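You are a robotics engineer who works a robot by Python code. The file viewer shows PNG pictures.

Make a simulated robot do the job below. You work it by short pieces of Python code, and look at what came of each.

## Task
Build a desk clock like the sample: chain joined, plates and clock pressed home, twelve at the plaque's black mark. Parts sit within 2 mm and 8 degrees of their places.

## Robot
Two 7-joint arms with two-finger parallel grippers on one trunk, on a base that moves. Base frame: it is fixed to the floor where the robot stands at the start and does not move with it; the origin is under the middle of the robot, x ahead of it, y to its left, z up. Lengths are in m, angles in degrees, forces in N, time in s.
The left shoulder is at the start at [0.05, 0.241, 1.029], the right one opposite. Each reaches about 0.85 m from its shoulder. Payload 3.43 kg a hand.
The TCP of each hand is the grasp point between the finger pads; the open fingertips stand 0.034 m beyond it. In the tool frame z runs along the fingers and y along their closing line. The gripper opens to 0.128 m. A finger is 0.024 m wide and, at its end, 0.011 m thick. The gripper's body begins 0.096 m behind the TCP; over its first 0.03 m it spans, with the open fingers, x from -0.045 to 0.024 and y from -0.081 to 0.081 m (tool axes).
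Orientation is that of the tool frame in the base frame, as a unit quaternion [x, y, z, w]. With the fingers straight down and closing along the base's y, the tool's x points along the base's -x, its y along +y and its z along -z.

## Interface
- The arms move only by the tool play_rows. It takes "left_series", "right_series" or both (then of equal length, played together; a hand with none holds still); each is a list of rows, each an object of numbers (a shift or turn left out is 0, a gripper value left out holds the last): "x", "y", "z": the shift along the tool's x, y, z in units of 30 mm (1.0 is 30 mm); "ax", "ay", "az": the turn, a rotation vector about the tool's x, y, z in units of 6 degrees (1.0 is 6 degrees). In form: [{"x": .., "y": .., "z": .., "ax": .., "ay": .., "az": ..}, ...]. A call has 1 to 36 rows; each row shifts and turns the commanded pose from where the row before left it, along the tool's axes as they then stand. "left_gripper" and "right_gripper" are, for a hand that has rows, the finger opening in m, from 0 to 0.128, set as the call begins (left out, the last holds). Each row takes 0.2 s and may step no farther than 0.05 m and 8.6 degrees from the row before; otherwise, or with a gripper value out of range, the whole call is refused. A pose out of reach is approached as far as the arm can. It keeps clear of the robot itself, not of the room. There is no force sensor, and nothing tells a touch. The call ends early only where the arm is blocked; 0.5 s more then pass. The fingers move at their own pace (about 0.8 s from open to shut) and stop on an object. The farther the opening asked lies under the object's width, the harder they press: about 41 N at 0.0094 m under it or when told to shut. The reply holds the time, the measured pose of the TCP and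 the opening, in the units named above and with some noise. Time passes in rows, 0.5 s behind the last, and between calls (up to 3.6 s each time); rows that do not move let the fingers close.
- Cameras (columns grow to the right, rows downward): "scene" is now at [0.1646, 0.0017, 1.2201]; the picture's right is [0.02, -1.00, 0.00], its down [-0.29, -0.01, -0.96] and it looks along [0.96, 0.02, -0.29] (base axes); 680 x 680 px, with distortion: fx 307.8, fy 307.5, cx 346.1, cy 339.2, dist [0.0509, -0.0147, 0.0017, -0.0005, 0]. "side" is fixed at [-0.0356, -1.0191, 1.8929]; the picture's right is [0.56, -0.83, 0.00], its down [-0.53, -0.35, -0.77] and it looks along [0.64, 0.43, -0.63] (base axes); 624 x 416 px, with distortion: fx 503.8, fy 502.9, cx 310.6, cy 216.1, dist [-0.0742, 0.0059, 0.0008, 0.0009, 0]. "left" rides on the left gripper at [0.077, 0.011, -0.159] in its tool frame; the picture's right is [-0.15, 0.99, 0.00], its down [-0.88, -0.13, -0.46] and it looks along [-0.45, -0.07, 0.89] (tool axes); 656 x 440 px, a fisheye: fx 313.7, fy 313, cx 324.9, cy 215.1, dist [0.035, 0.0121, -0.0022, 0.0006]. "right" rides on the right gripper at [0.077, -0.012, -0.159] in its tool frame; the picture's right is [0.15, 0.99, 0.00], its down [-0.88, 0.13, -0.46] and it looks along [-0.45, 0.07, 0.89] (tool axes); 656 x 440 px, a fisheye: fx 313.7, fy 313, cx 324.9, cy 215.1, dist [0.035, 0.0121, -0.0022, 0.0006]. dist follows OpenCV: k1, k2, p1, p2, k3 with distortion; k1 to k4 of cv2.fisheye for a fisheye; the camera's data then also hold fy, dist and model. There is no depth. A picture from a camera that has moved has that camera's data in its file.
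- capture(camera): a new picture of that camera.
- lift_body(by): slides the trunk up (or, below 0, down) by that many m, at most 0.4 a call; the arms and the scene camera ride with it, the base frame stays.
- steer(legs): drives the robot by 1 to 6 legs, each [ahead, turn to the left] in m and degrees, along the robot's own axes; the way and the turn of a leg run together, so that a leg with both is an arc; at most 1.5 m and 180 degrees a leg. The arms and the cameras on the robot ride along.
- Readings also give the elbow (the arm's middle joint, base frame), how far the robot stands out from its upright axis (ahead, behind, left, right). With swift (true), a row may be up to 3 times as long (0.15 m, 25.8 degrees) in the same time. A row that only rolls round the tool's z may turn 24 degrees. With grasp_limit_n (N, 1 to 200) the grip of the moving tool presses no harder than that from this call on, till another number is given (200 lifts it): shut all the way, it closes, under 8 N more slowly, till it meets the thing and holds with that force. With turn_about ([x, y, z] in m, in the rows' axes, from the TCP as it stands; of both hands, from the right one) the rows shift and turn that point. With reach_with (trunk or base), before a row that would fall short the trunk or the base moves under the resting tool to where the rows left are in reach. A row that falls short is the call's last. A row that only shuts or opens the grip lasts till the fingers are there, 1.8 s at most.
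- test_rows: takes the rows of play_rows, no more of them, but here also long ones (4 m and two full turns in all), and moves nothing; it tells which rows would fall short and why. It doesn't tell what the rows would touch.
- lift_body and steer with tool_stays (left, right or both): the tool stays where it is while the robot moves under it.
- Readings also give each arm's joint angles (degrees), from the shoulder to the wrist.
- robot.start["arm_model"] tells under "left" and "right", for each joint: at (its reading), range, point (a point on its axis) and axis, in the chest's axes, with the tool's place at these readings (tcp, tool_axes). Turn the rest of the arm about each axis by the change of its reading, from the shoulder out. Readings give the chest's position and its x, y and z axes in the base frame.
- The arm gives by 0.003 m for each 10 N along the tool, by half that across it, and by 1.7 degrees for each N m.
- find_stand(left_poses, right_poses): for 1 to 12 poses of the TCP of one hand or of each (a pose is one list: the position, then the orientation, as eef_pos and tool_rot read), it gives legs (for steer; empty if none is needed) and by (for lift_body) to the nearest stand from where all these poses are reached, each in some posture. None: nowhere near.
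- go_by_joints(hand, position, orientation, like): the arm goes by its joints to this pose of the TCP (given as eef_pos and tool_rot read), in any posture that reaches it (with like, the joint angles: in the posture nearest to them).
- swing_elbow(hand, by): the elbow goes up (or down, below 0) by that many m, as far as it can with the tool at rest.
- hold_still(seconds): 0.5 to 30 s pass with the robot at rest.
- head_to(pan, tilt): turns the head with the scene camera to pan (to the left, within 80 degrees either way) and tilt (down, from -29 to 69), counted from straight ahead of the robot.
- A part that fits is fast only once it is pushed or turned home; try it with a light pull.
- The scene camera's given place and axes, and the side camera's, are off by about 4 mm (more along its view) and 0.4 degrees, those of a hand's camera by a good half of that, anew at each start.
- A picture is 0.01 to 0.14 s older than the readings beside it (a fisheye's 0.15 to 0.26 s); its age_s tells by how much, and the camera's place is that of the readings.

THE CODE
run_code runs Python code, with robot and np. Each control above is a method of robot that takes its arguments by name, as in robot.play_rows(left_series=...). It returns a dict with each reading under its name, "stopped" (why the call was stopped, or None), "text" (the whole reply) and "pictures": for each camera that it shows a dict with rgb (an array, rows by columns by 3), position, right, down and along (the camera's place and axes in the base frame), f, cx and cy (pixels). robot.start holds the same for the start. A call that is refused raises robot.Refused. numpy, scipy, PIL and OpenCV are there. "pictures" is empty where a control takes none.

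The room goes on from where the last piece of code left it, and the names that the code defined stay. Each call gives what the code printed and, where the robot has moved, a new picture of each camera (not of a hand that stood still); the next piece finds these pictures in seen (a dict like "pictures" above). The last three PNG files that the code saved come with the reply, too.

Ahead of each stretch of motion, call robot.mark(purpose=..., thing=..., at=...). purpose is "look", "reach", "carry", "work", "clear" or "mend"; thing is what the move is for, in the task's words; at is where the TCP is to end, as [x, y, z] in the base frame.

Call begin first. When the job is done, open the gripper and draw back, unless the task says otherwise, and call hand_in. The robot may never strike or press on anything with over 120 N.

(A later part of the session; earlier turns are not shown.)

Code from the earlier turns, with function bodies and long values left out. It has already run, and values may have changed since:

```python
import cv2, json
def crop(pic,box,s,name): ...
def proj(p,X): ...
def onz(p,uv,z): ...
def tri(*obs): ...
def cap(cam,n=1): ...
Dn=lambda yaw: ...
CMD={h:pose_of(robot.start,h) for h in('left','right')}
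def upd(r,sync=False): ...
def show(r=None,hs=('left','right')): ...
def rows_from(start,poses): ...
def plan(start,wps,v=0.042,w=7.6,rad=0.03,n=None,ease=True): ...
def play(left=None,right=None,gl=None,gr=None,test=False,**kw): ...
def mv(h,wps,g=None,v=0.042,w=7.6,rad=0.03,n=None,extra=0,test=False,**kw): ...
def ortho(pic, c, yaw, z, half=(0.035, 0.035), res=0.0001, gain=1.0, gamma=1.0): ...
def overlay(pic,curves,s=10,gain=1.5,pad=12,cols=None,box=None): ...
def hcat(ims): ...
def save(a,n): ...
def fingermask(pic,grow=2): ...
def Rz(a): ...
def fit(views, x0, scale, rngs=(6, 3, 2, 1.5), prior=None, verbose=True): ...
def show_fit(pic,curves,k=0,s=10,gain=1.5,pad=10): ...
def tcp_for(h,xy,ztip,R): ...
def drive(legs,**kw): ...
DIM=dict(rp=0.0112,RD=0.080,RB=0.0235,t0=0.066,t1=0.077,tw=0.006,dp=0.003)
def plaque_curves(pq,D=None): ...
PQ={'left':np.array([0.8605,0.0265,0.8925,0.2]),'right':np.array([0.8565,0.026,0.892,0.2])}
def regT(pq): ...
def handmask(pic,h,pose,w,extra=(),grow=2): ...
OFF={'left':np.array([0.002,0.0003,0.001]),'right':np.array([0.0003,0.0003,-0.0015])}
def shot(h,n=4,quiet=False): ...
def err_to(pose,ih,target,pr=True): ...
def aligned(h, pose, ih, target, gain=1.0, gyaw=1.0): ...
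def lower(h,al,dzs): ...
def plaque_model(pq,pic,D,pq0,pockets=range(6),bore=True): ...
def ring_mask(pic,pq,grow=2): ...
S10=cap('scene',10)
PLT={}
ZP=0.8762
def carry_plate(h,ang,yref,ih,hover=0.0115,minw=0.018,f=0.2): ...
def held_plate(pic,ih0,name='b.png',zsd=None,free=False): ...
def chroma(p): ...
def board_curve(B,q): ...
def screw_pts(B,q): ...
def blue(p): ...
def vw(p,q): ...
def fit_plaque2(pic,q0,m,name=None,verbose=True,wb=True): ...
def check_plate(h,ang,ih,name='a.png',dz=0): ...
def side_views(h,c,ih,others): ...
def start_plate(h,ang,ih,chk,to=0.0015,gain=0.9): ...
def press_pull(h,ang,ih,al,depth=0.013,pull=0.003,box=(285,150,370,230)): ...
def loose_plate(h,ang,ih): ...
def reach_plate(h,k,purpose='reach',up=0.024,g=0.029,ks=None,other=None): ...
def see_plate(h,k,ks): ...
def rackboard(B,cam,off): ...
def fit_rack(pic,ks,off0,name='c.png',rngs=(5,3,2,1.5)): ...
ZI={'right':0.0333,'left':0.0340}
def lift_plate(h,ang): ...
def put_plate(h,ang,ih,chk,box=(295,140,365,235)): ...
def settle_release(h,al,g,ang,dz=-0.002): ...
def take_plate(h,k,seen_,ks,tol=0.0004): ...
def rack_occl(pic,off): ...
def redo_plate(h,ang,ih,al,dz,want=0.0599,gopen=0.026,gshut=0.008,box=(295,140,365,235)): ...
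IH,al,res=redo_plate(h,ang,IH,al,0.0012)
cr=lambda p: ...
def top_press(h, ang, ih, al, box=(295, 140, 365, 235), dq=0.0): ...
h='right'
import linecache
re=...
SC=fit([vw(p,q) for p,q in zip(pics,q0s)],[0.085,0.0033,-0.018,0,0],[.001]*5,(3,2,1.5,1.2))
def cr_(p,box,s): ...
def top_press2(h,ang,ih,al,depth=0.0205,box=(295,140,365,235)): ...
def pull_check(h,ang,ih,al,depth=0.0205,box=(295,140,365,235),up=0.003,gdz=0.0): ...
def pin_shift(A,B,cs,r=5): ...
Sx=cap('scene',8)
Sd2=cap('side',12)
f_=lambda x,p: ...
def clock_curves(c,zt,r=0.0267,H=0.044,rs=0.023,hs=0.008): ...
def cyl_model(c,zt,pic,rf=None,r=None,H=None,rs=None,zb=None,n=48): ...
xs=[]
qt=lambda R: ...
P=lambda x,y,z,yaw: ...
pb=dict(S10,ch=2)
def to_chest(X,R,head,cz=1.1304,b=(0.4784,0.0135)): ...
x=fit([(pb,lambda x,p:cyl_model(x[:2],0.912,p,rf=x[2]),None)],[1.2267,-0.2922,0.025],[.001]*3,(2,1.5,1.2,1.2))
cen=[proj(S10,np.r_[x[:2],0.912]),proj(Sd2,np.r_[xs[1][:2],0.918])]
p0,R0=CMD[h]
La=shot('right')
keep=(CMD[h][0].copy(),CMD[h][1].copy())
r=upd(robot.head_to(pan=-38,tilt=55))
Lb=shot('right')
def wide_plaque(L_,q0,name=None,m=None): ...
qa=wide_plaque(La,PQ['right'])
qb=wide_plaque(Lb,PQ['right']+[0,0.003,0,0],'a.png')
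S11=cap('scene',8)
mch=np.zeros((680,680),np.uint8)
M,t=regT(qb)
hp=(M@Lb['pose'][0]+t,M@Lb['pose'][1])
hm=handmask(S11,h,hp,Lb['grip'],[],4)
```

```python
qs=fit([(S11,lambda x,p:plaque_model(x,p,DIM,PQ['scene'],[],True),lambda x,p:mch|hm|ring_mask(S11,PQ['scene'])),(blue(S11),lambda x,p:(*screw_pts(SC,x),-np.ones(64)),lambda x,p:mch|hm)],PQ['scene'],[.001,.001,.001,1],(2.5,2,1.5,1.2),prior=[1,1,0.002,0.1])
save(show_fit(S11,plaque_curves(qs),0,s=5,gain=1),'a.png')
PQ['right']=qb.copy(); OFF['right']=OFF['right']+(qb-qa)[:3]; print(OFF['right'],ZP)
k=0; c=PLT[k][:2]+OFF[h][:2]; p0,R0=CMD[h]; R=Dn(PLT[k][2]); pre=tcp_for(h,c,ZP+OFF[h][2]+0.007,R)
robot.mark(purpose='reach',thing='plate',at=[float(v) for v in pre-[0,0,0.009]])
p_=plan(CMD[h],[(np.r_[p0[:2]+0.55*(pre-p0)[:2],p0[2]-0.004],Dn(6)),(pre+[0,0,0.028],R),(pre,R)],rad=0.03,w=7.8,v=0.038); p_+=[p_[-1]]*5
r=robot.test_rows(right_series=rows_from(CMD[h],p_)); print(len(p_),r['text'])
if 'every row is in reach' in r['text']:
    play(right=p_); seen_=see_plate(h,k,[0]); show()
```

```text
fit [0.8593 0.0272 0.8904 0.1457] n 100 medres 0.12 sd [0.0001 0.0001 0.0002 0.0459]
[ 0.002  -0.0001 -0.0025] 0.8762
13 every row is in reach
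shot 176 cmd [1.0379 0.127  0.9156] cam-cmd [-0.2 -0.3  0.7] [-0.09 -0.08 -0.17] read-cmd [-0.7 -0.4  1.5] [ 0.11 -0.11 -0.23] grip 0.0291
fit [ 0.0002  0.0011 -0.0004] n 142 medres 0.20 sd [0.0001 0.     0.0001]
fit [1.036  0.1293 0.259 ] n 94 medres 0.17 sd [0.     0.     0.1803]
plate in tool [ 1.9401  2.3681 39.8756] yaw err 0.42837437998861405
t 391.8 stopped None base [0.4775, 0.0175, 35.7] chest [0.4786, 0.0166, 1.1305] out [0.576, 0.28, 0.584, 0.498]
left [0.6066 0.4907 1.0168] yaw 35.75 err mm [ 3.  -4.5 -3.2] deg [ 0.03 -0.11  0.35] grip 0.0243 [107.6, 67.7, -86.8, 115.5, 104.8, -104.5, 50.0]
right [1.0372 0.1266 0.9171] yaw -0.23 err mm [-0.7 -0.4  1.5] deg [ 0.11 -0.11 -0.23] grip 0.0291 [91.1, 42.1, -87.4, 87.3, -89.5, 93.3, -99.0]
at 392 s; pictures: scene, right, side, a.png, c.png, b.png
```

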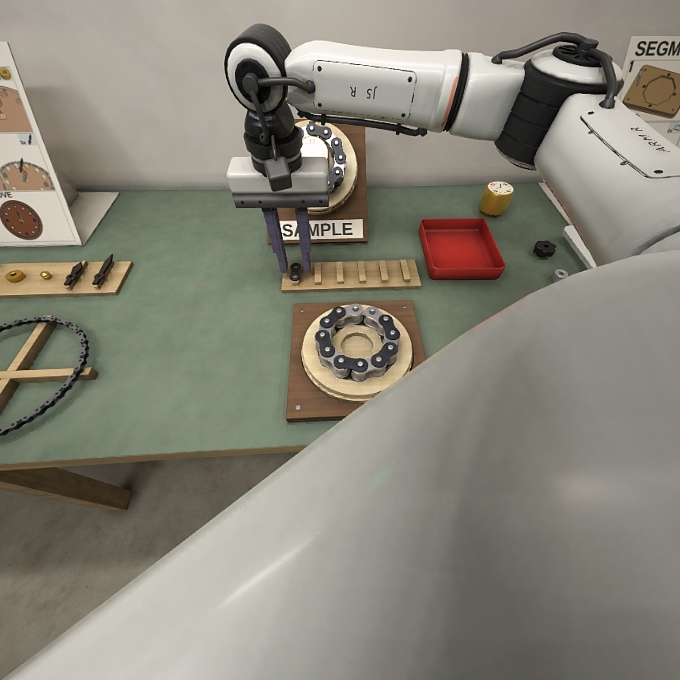

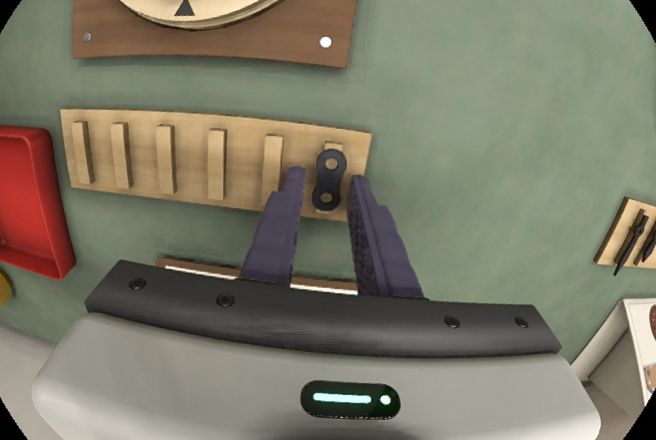

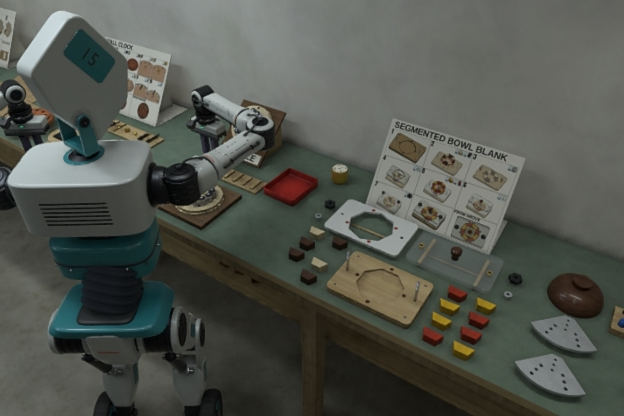

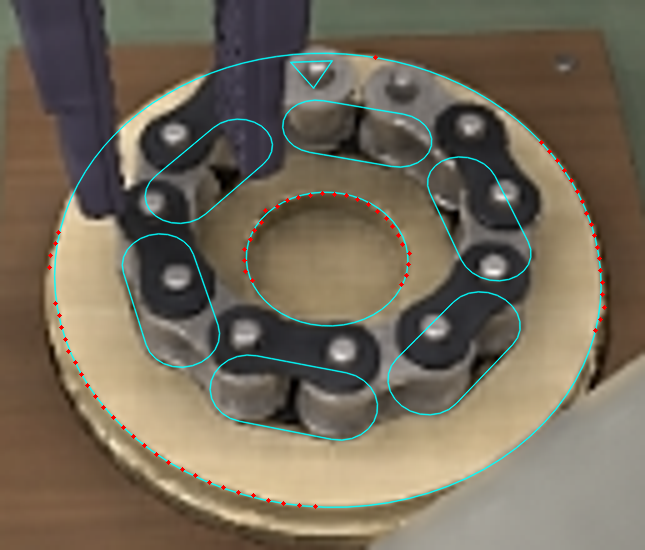

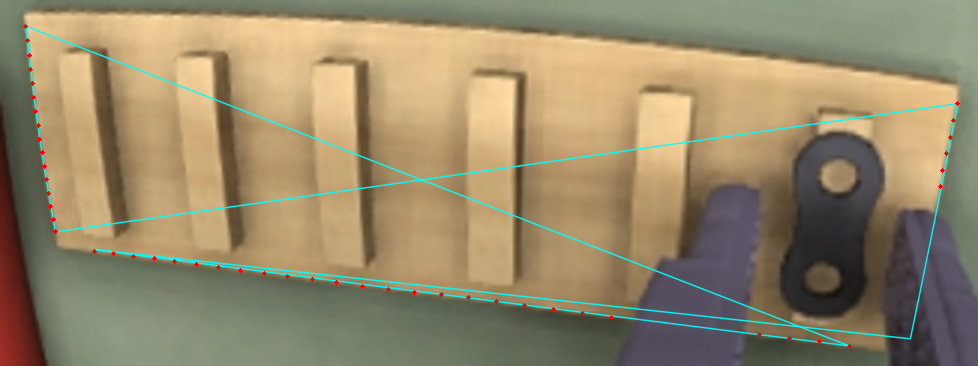

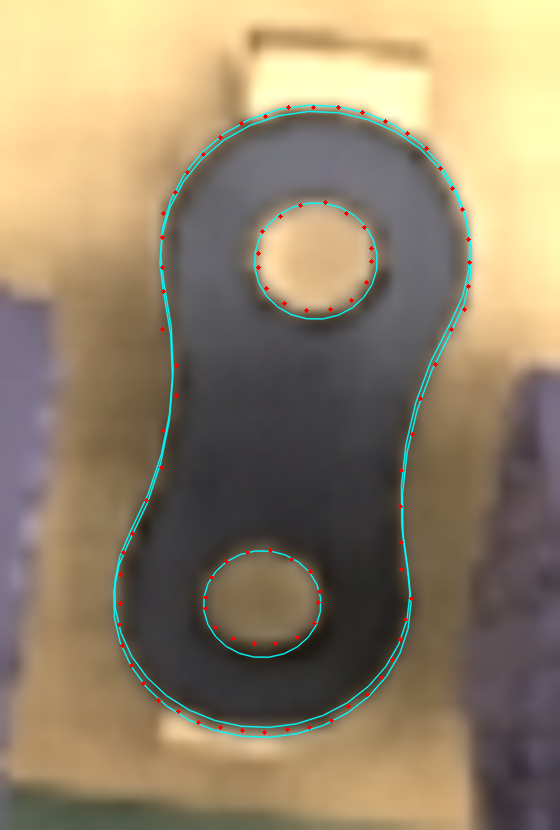

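```python
PQ['scene']=np.array([0.8593,0.0272,0.8904,0.2]); ZI['right']=0.0327
IH=take_plate(h,0,seen_,[0],tol=0.0007)
if IH is not None:
    ok=lift_plate(h,-15); print(ok)
```

```text
shot 177 cmd [1.0363 0.128  0.9085] cam-cmd [ 0.5 -0.1  0.7] [-0.18 -0.12 -0.23] read-cmd [-1.1 -0.  -0.7] [ 0.   -0.11 -0.2 ] grip 0.0291
fit [-0.0002  0.0008  0.0014] n 140 medres 0.13 sd [0.     0.     0.0001]
fit [1.0357 0.129  0.1491] n 94 medres 0.16 sd [0.     0.     0.1464]
plate in tool [ 0.6567  1.0446 30.8404] yaw err -0.04933359249318037
depth off by -0.001859620757614689
shot 178 cmd [1.0363 0.128  0.9098] cam-cmd [ 1.7 -0.5 -0.1] [-0.16 -0.17 -0.22] read-cmd [-0.3 -0.4  0. ] [ 0.12 -0.11 -0.2 ] grip 0.0291
fit [-0.      0.0009  0.0011] n 140 medres 0.17 sd [0.0001 0.     0.0001]
fit [1.0358 0.129  0.1241] n 94 medres 0.14 sd [0.     0.     0.1433]
plate in tool [ 0.6017  1.1248 32.4302] yaw err -0.08387638229780806
shot 179 cmd [1.0363 0.128  0.9098] cam-cmd [ 1.7 -0.5 -0.1] [-0.17 -0.17 -0.22] read-cmd [-0.3 -0.4 -0.1] [ 0.12 -0.11 -0.2 ] grip 0.0199
fit [-0.      0.0008  0.0012] n 108 medres 0.16 sd [0.0001 0.     0.0001]
fit [0.0006 0.001 ] n 62 medres 0.15 sd [0. 0.]
grip 0.0199 plate in tool [ 0.5845  1.0539 32.4141]
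grip 0.0199
True
at 397 s; pictures: scene, right, side, c.png, b.png
```

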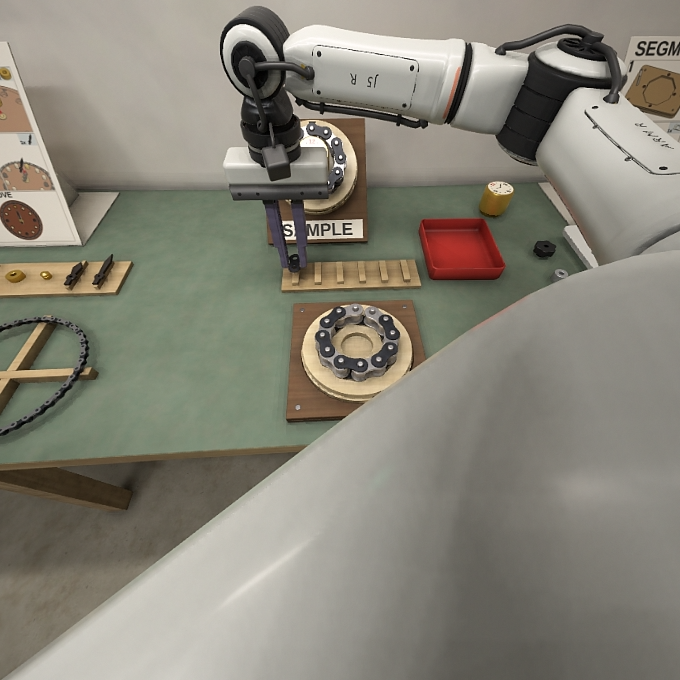

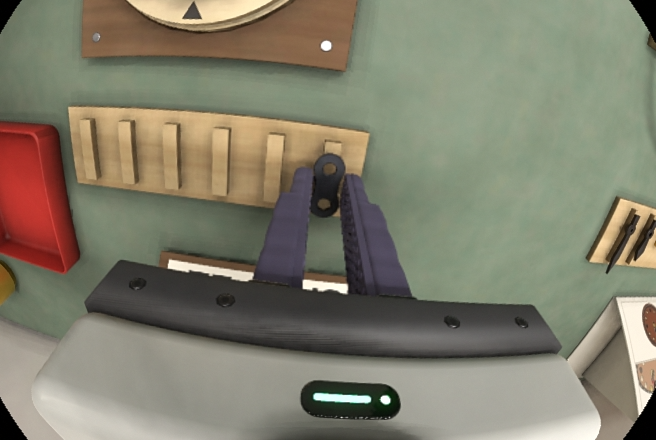

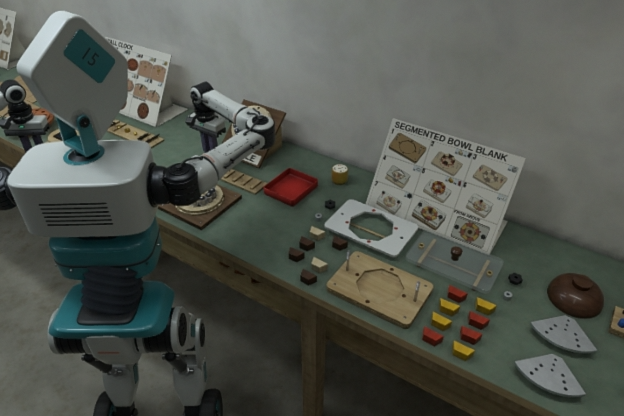

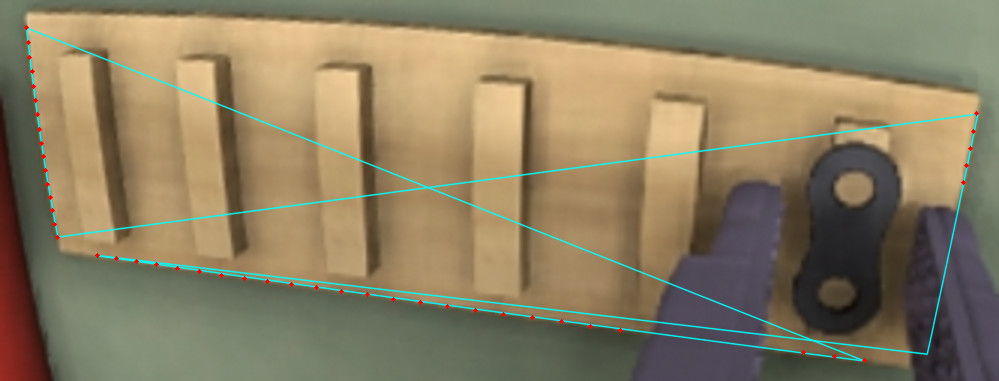

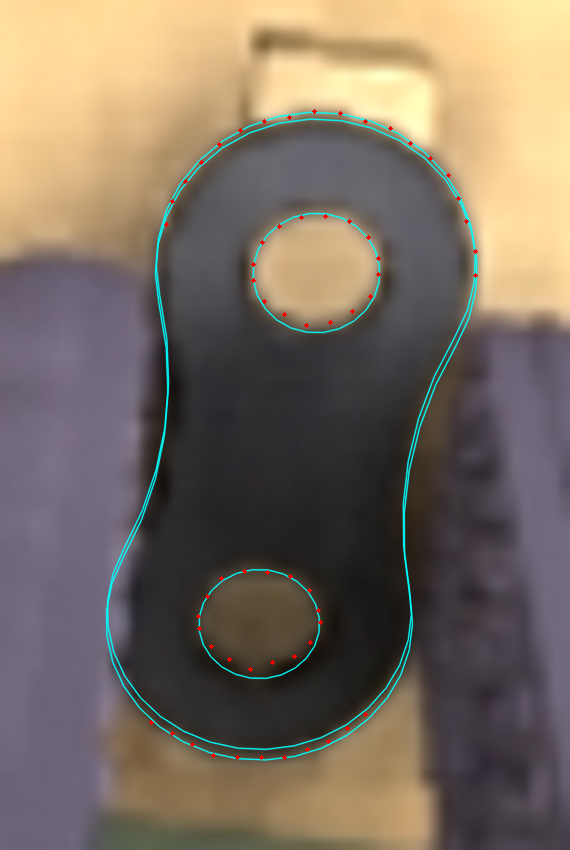

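```python
ang=-15
chk=carry_plate(h,ang,75,IH,hover=0.0105,f=0.15); show()
```

```text
shot 180 cmd [0.9089 0.0162 0.9581] cam-cmd [-1.2  0.   2.8] [ 0.05 -0.31 -0.37] read-cmd [-0.6  0.5  0.8] [ 0.05 -0.25 -0.29] grip 0.0199
fit [0.8615 0.028  0.8897 0.1984] n 148 medres 0.21 sd [0.0001 0.0001 0.0001 0.039 ]
  part vs place: along 0.21, inward -0.51, up 10.65 mm, turn -0.24; tilt [-0.13  0.29]
t 400.2 stopped None base [0.4775, 0.0175, 35.7] chest [0.4786, 0.0166, 1.131] out [0.429, 0.28, 0.584, 0.572]
left [0.6066 0.4907 1.0168] yaw 35.53 err mm [ 3.  -4.5 -3.2] deg [ 0.03 -0.11  0.13] grip 0.0243 [107.5, 67.7, -86.8, 115.5, 104.7, -104.4, 50.0]
right [0.9083 0.0167 0.9589] yaw 75.05 err mm [-0.6  0.5  0.8] deg [ 0.05 -0.25 -0.29] grip 0.0199 [93.1, 63.4, -79.7, 127.7, -81.1, 99.3, -154.2]
at 400 s; pictures: scene, right, side, a.png, c.png
```

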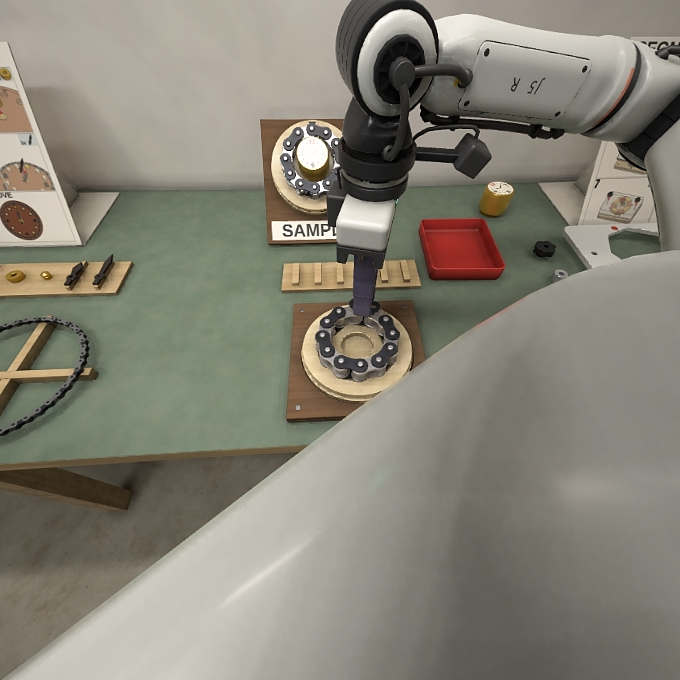

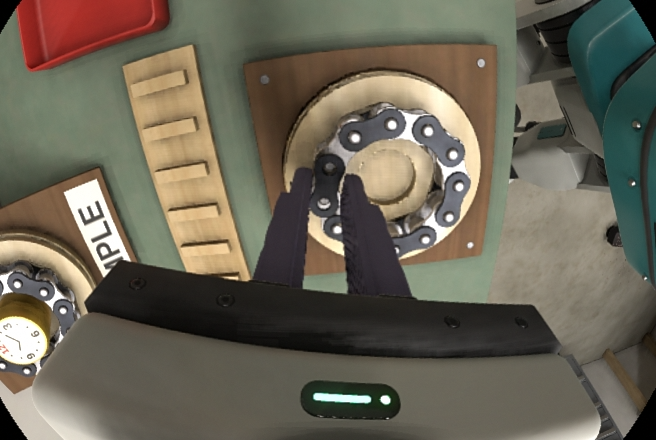

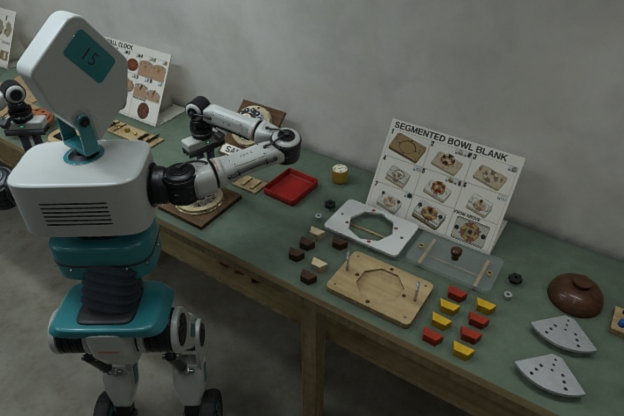

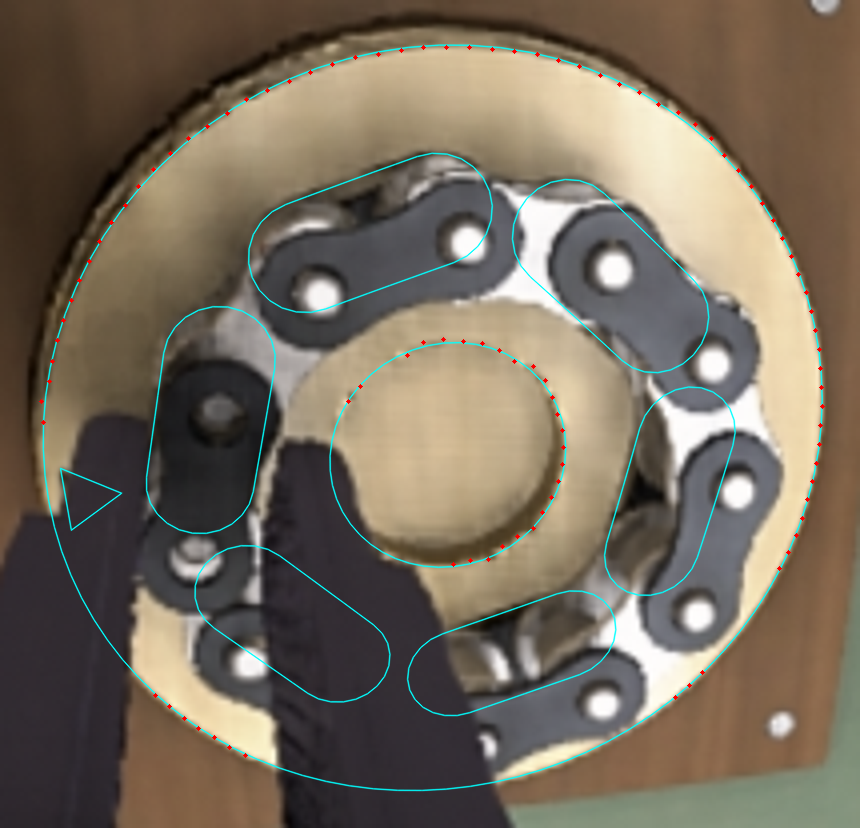

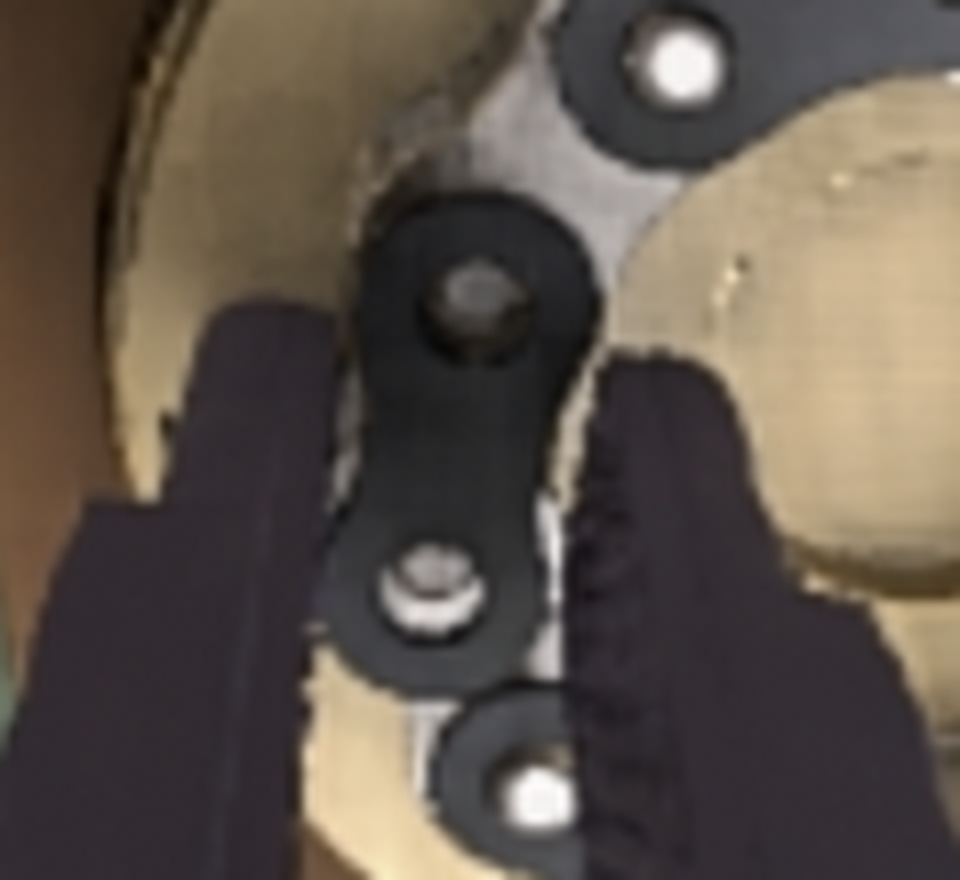

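```python
ih2=held_plate(chk[0],IH,name=None); print(ih2[0]*1000)
c2,al=start_plate(h,ang,IH,chk,to=0.0012,gain=0.8)
print('TCP above plaque',(c2[0]['pose'][0][2]-c2[1][2])*1000)
```

```text
fit [0.0006 0.001 ] n 50 medres 0.20 sd [0.0001 0.0001]
[ 0.6061  1.0125 32.4141]
shot 181 cmd [0.9085 0.0161 0.9487] cam-cmd [-1.5  2.3  1. ] [ 0.16 -0.38 -0.25] read-cmd [-1.6  0.2  1.7] [ 0.21 -0.27 -0.11] grip 0.0199
fit [0.8616 0.0278 0.8896 0.1141] n 134 medres 0.19 sd [0.0001 0.0001 0.0001 0.0356]
  part vs place: along 0.31, inward -0.03, up 1.26 mm, turn 0.21; tilt [-0.25  0.33]
TCP above plaque 59.08626670903394
at 402 s; pictures: scene, right, side, a.png, c.png
```

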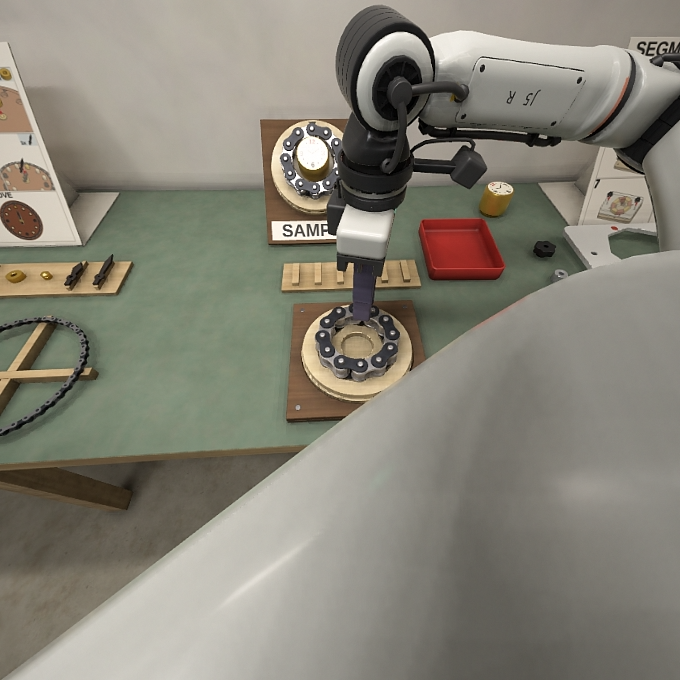

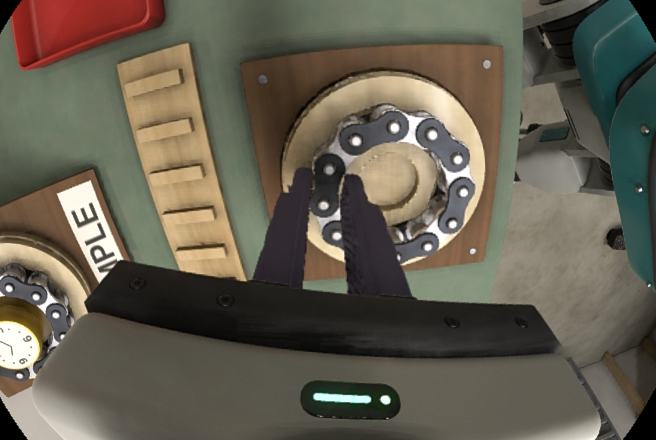

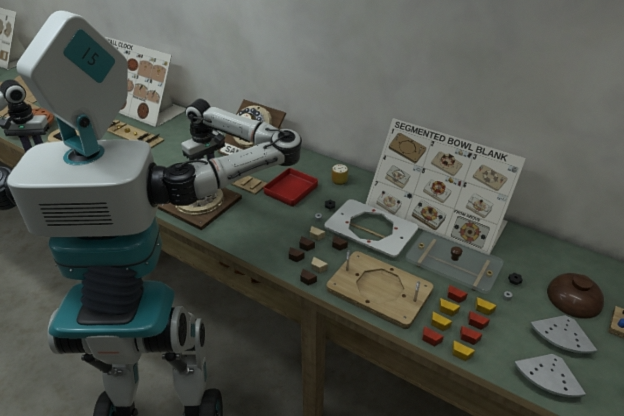

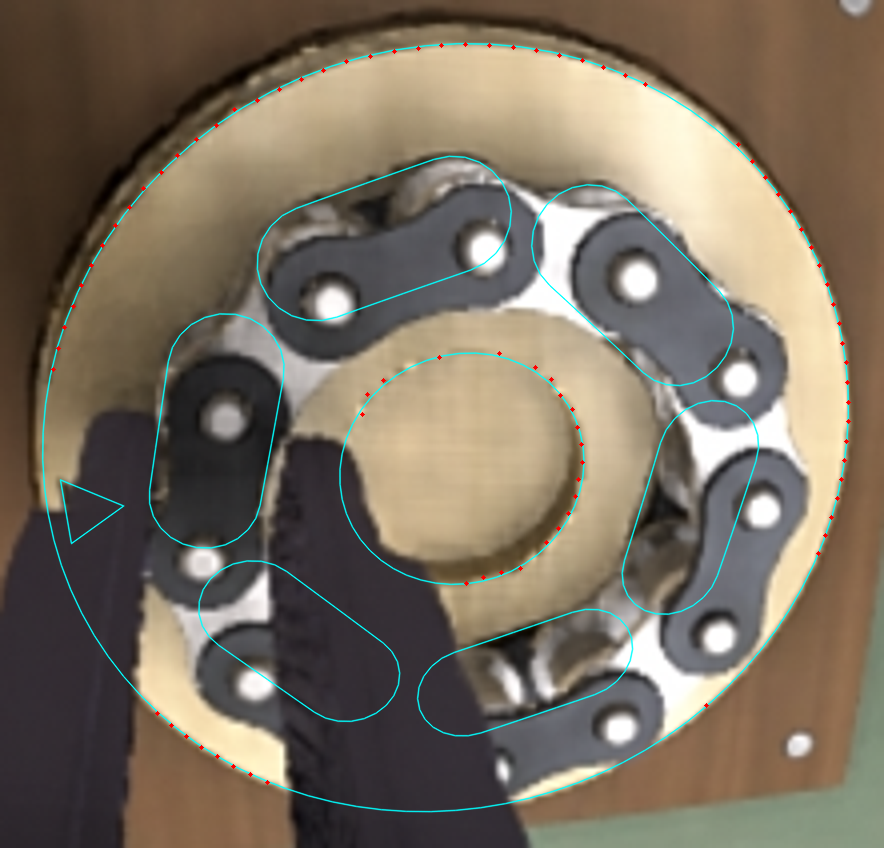

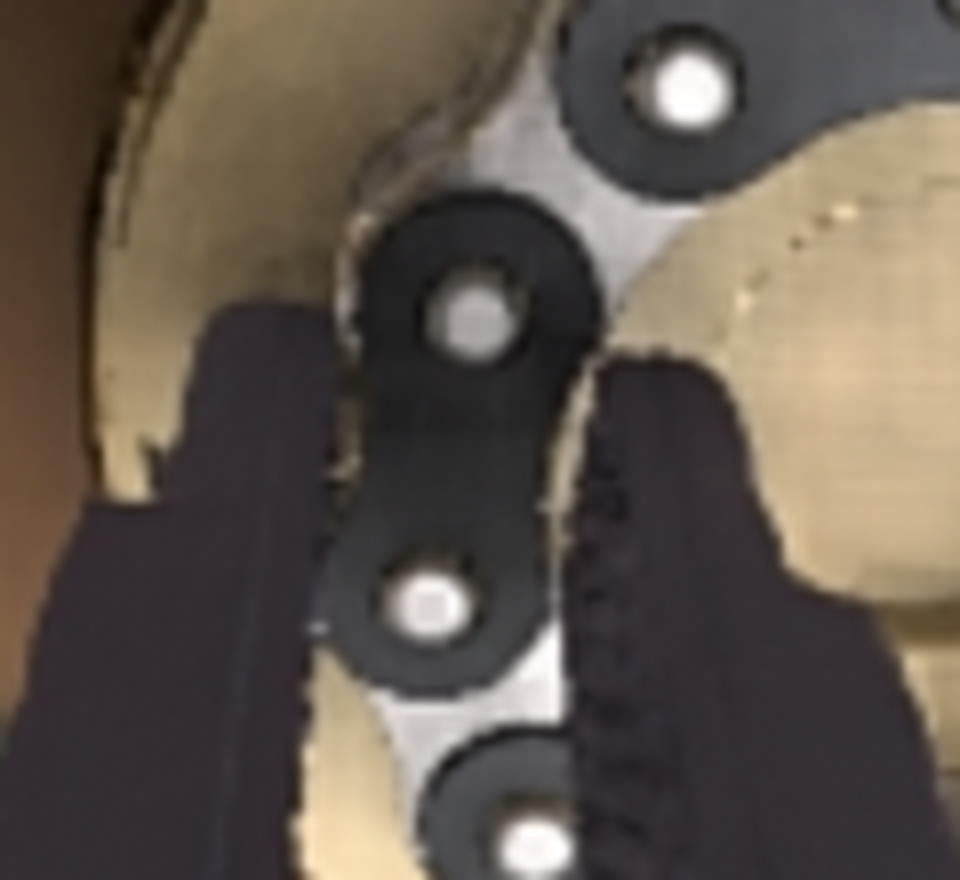

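```python
PQ[h]=c2[1]; al=(np.r_[al[0][:2],PQ[h][2]+0.0582],al[1])
L1,L2_,r=top_press2(h,ang,IH,al)
if not r['stopped']:
    cA,cB,L0=pull_check(h,ang,IH,al,up=0.003)
    print('now ',pin_shift(cA[0],cB[0],[(329,170),(324,205)]))
```

```text
None
shot 183 cmd [0.9085 0.0161 0.9273] cam-cmd [-2.2  2.4 23.9] [ 0.57 -0.94 -0.06] read-cmd [-1.9  0.3 23.7] [ 0.54 -0.89 -0.11] grip 0.0119
fit [0.8614 0.0277 0.8663 0.3113] n 137 medres 0.22 sd [0.0001 0.0001 0.0001 0.0346]
tip vs slot [ 1.2078 -0.5086 26.0339] opening 0.0119
shot 185 cmd [0.9085 0.0161 0.9478] cam-cmd [-2.3  0.7  0.7] [ 0.14 -0.23 -0.18] read-cmd [ 0.9 -0.5  0.5] [ 0.21 -0.27 -0.27] grip 0.0201
fit [0.8607 0.0287 0.8897 0.1852] n 146 medres 0.18 sd [0.0001 0.0001 0.0001 0.0325]
  part vs place: along -0.43, inward -1.08, up 0.24 mm, turn 0.21; tilt [-0.2   0.18]
shot 186 cmd [0.9085 0.0161 0.9508] cam-cmd [-1.2  0.7  1. ] [ 0.22 -0.44 -0.15] read-cmd [ 0.4 -0.7  2.6] [ 0.28 -0.36 -0.11] grip 0.0201
fit [0.8611 0.0289 0.889  0.2255] n 140 medres 0.18 sd [0.0001 0.0001 0.0001 0.0364]
  part vs place: along -0.64, inward -0.78, up 3.94 mm, turn 0.20; tilt [-0.33  0.36]
TCP 58.06163419348509 rose by 3.70 mm
now  [array([ 0.4, -1.5]), array([ 0.4, -2. ])]
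at 412 s; pictures: scene, side, a.png, c.png, b.png
```

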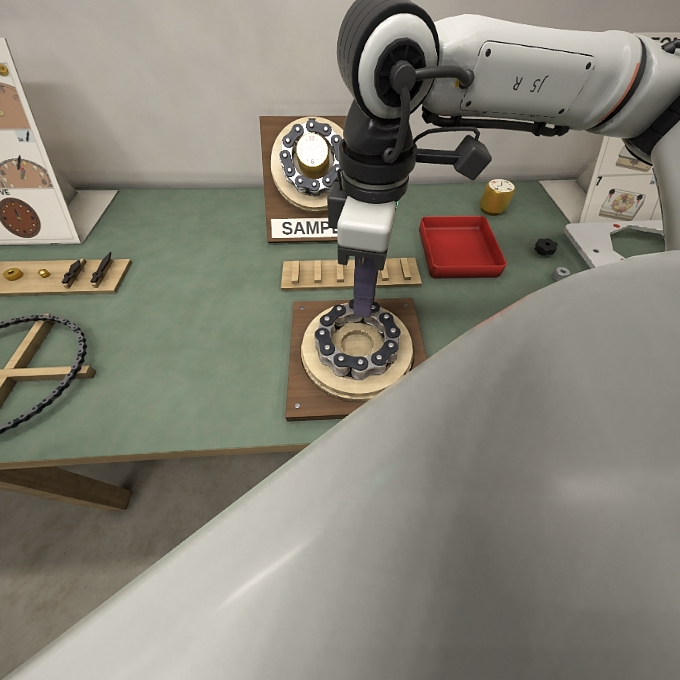

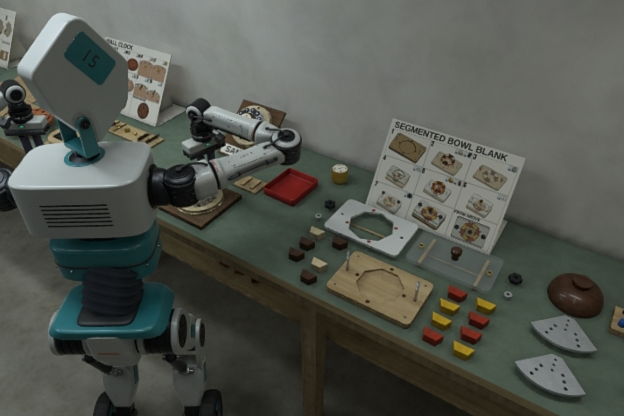

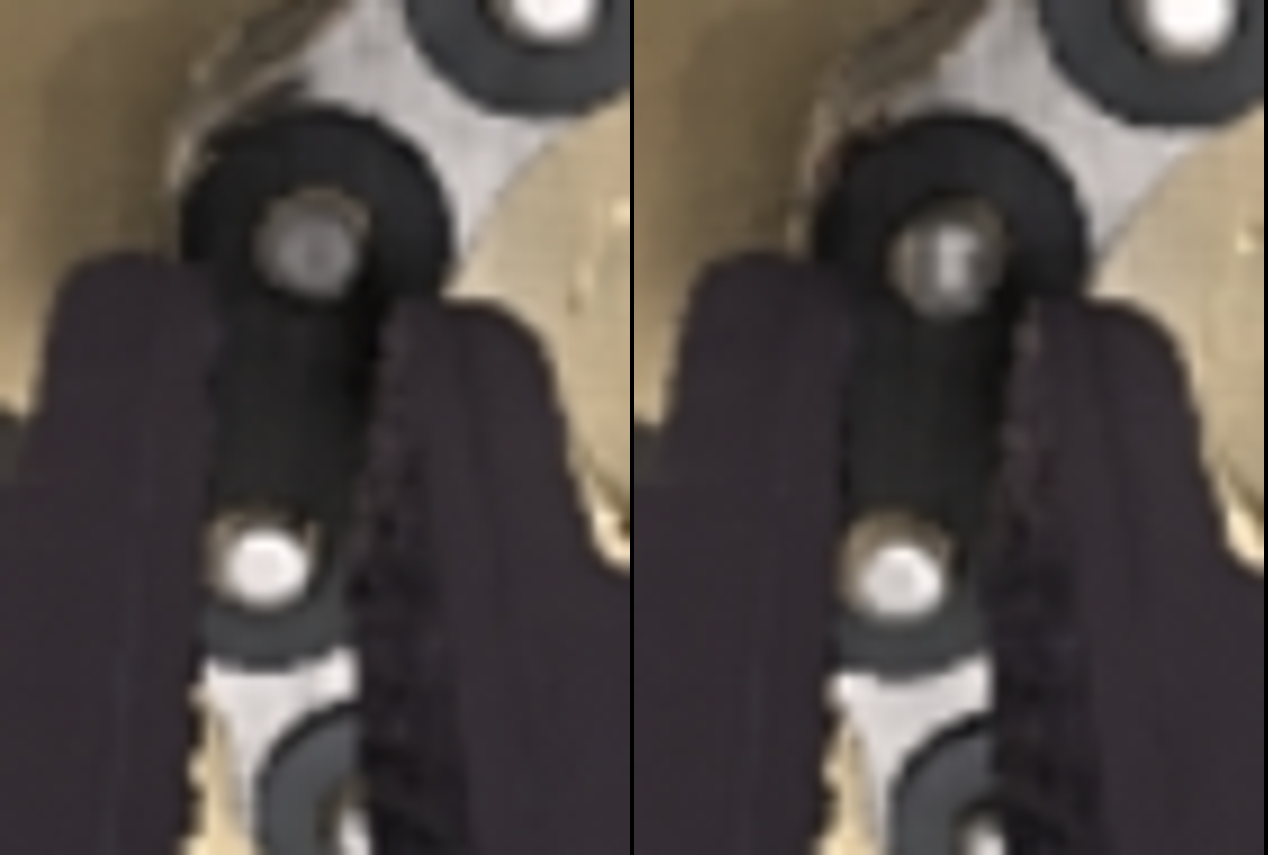

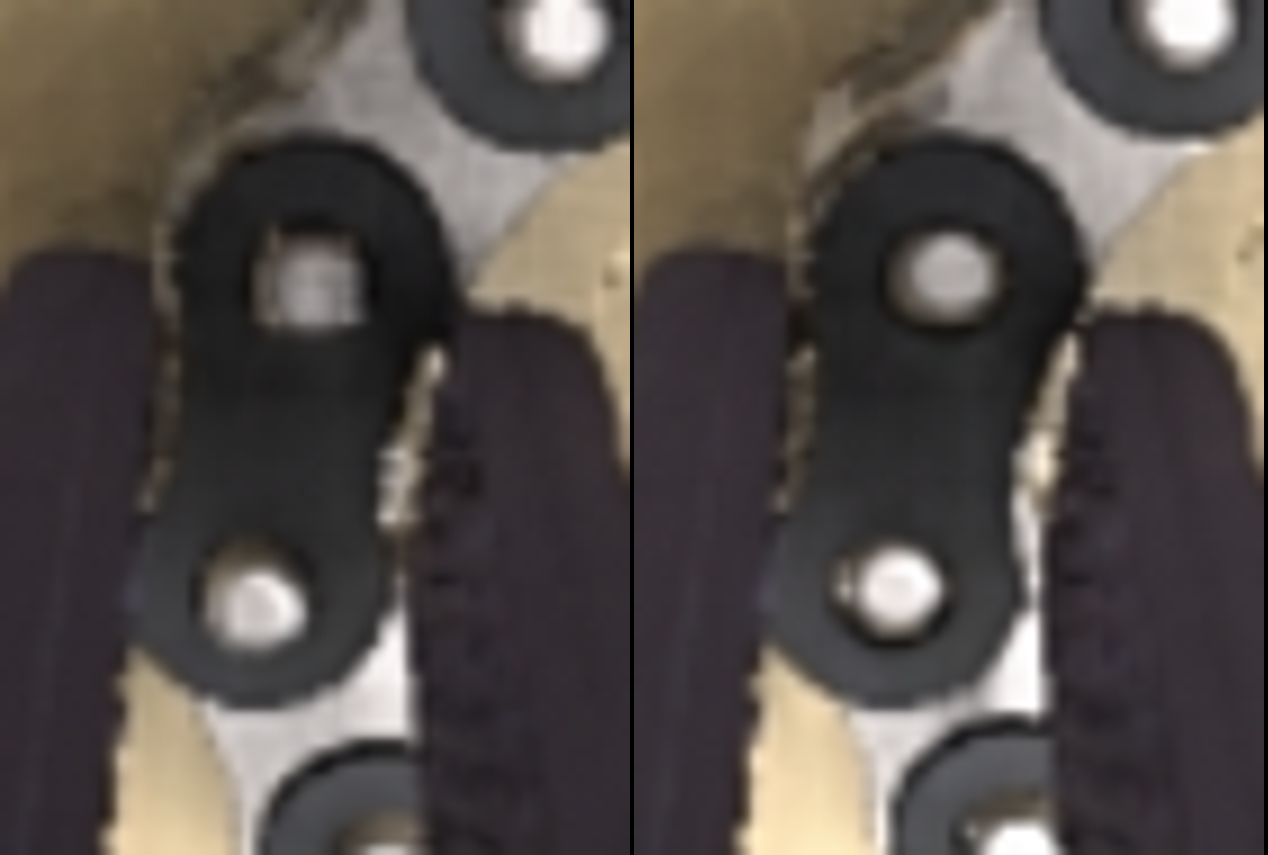

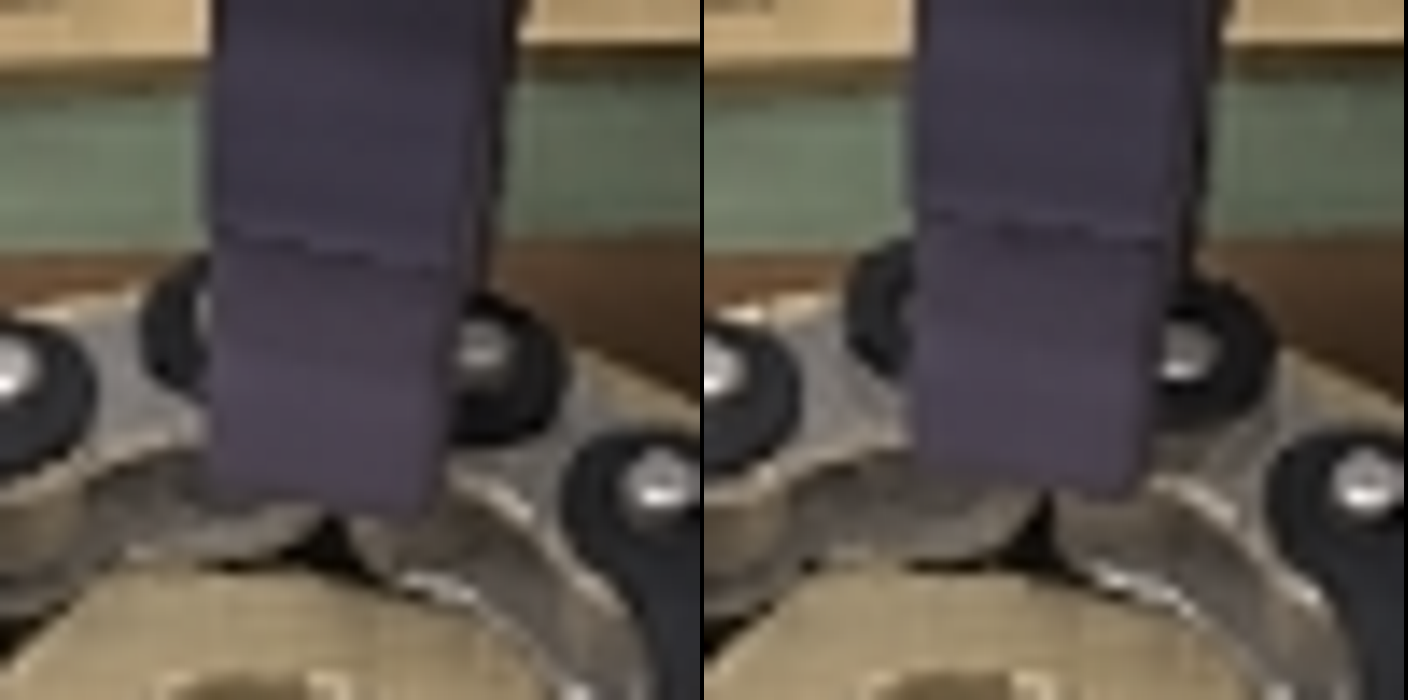

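```python
def relift(h,ang,ih,al):
    robot.mark(purpose='mend',thing='lift the plate clear of its pins',at=[float(v) for v in al[0]+[0,0,0.017]])
    lower(h,al,[0.008,0.014,0.017,0.017,0.017,0.017,0.017])
    Lh=shot(h,quiet=True); ih=held_plate(Lh,ih,name=None); print('in hand',ih[0]*1000)
    chk=check_plate(h,ang,ih,name=None); return ih,chk
ihg=held_plate(cA[0],(np.array([0,0.001,0.0321]),IH[1]),name=None); print(ihg[0]*1000)
for c_ in (cA,cB): err_to(c_[0]['pose'],ihg,c_[2])
IH,chk=relift(h,ang,ihg,al)
crop(chk[0],(270,130,390,240),8,'c.png')
```

```text
fit [-0.0003  0.001 ] n 47 medres 0.32 sd [0.0001 0.0001]
[-0.2696  1.0486 32.1   ]
  part vs place: along 0.42, inward -1.08, up 0.56 mm, turn 0.21; tilt [-0.2   0.18]
  part vs place: along 0.21, inward -0.78, up 4.26 mm, turn 0.20; tilt [-0.33  0.36]
fit [-0.0003  0.001 ] n 55 medres 0.18 sd [0.0001 0.0001]
in hand [-0.2991  0.999  32.1   ]
shot 188 cmd [0.9085 0.0161 0.9648] cam-cmd [ 0.2  1.  -0.8] [ 0.07 -0.39 -0.16] read-cmd [ 0.6 -1.5  0.8] [ 0.19 -0.43 -0.11] grip 0.0201
fit [0.8604 0.0284 0.8899 0.2112] n 150 medres 0.19 sd [0.0001 0.0001 0.0001 0.0341]
  part vs place: along 0.77, inward -1.45, up 17.44 mm, turn 0.20; tilt [-0.17  0.36]
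at 414 s; pictures: scene, right, side, c.png
```

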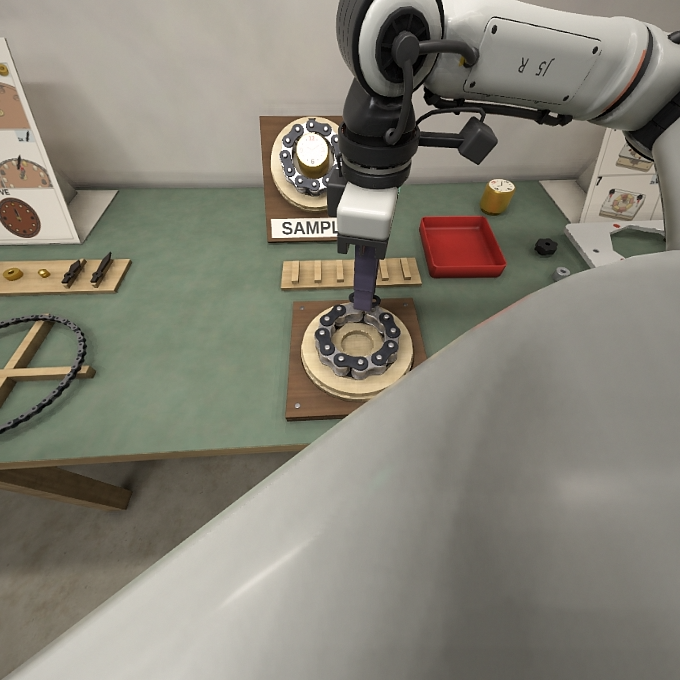

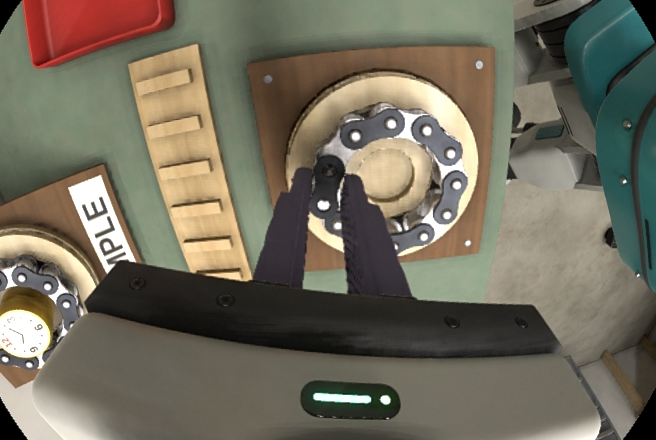

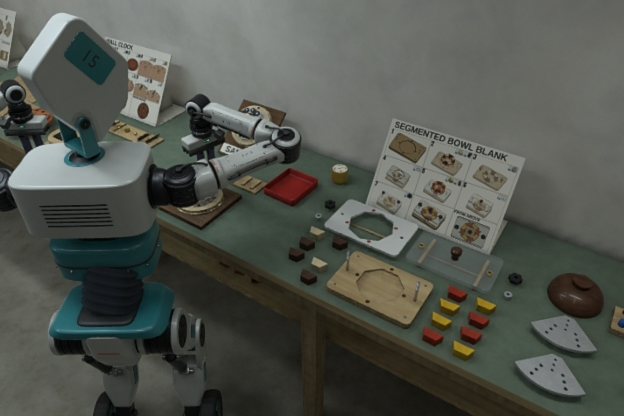

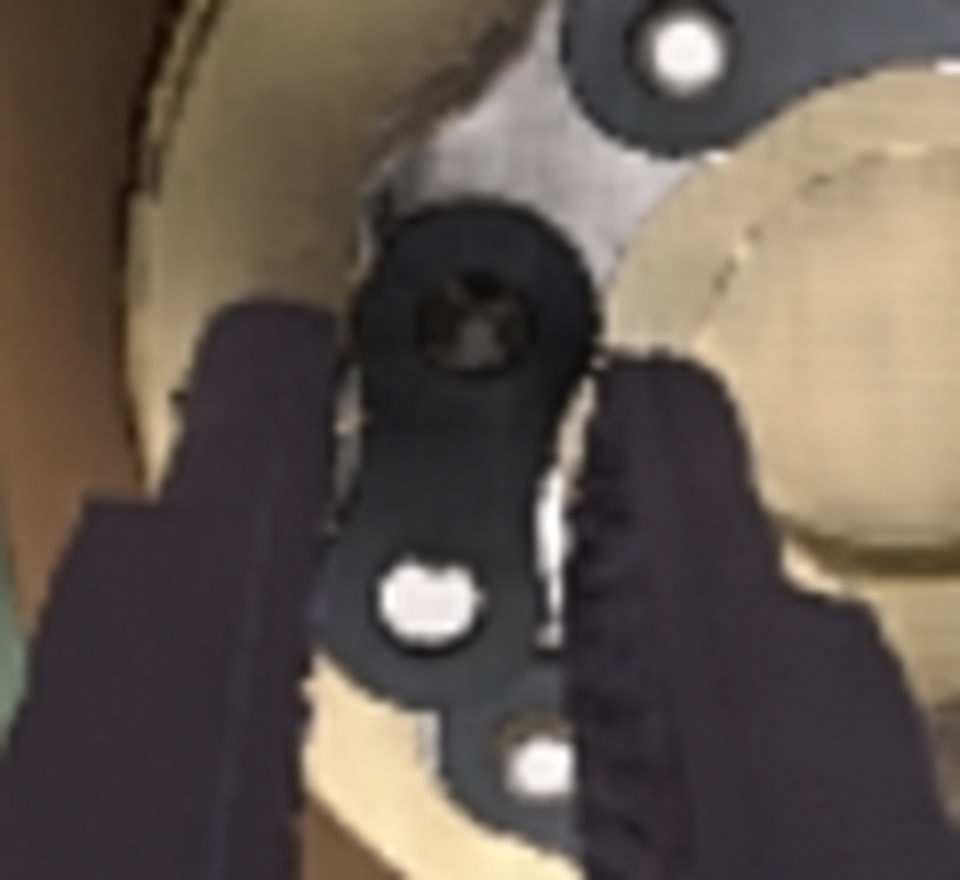

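```python
def retry(h,ang,ih,chk,depth=0.018):
    Lh,q,tg,_=chk; al=aligned(h,Lh['pose'],ih,tg,0.85)
    robot.mark(purpose='mend',thing='plate back onto its two pins',at=[float(v) for v in al[0]])
    lower(h,al,[0.0125,0.009,0.0065,0.004]+[0.0012]*5)
    c=check_plate(h,ang,ih,name=None); PQ[h]=c[1]
    if c[3][0][2]>3.0: print('NOT ENTERING'); crop(c[0],(270,130,390,240),8,'c.png'); return al,c,None
    al=(np.r_[al[0][:2],PQ[h][2]+0.0582],al[1])
    L1,L2_,r=top_press2(h,ang,ih,al,depth)
    if r['stopped']: return al,None,None
    cA,cB,L0=pull_check(h,ang,ih,al,depth,up=0.0026)
    print('pin shift',pin_shift(cA[0],cB[0],[(329,170),(324,205)])); return al,cA,cB
al,cA,cB=retry(h,ang,IH,chk)
```

```text
shot 189 cmd [0.9071 0.0158 0.9486] cam-cmd [-1.1  1.8  1.9] [ 0.24 -0.52  0.11] read-cmd [-0.   1.1  1.7] [ 0.03 -0.41  0.09] grip 0.0201
fit [0.8606 0.0288 0.8893 0.3105] n 140 medres 0.24 sd [0.0001 0.0001 0.0002 0.0509]
  part vs place: along -0.24, inward -0.10, up 1.71 mm, turn 0.17; tilt [-0.36  0.45]
None
shot 191 cmd [0.9071 0.0158 0.9295] cam-cmd [-2.6  2.  22.5] [ 0.32 -1.23 -0.51] read-cmd [-1.7  0.9 21.2] [ 0.36 -1.03 -0.48] grip 0.012
fit [0.8619 0.0275 0.8685 0.2141] n 138 medres 0.25 sd [0.0001 0.0001 0.0002 0.0432]
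tip vs slot [ 0.6059  1.0742 26.0864] opening 0.012
shot 193 cmd [0.9071 0.0158 0.9475] cam-cmd [-1.5  2.7 -0.1] [ 0.18 -0.36 -0.43] read-cmd [-0.8 -0.3 -0.5] [ 0.05 -0.25 -0.32] grip 0.0226
fit [0.8616 0.0281 0.8906 0.2296] n 139 medres 0.23 sd [0.0001 0.0001 0.0001 0.0457]
  part vs place: along 0.14, inward 1.11, up -0.53 mm, turn -0.28; tilt [-0.26  0.3 ]
shot 194 cmd [0.9071 0.0158 0.9501] cam-cmd [-0.2  2.   0.5] [ 0.27 -0.46 -0.47] read-cmd [-2.1  0.7  0.7] [ 0.1  -0.5  -0.32] grip 0.0201
fit [0.8608 0.0285 0.8904 0.2267] n 144 medres 0.23 sd [0.0001 0.0001 0.0001 0.0584]
  part vs place: along 0.09, inward 0.22, up 2.25 mm, turn -0.32; tilt [-0.38  0.38]
TCP 56.97210974589473 rose by 2.78 mm
pin shift [array([ 0.3, -1.4]), array([ 0.7, -2. ])]
at 425 s; pictures: scene, right, side, a.png, c.png, b.png
```

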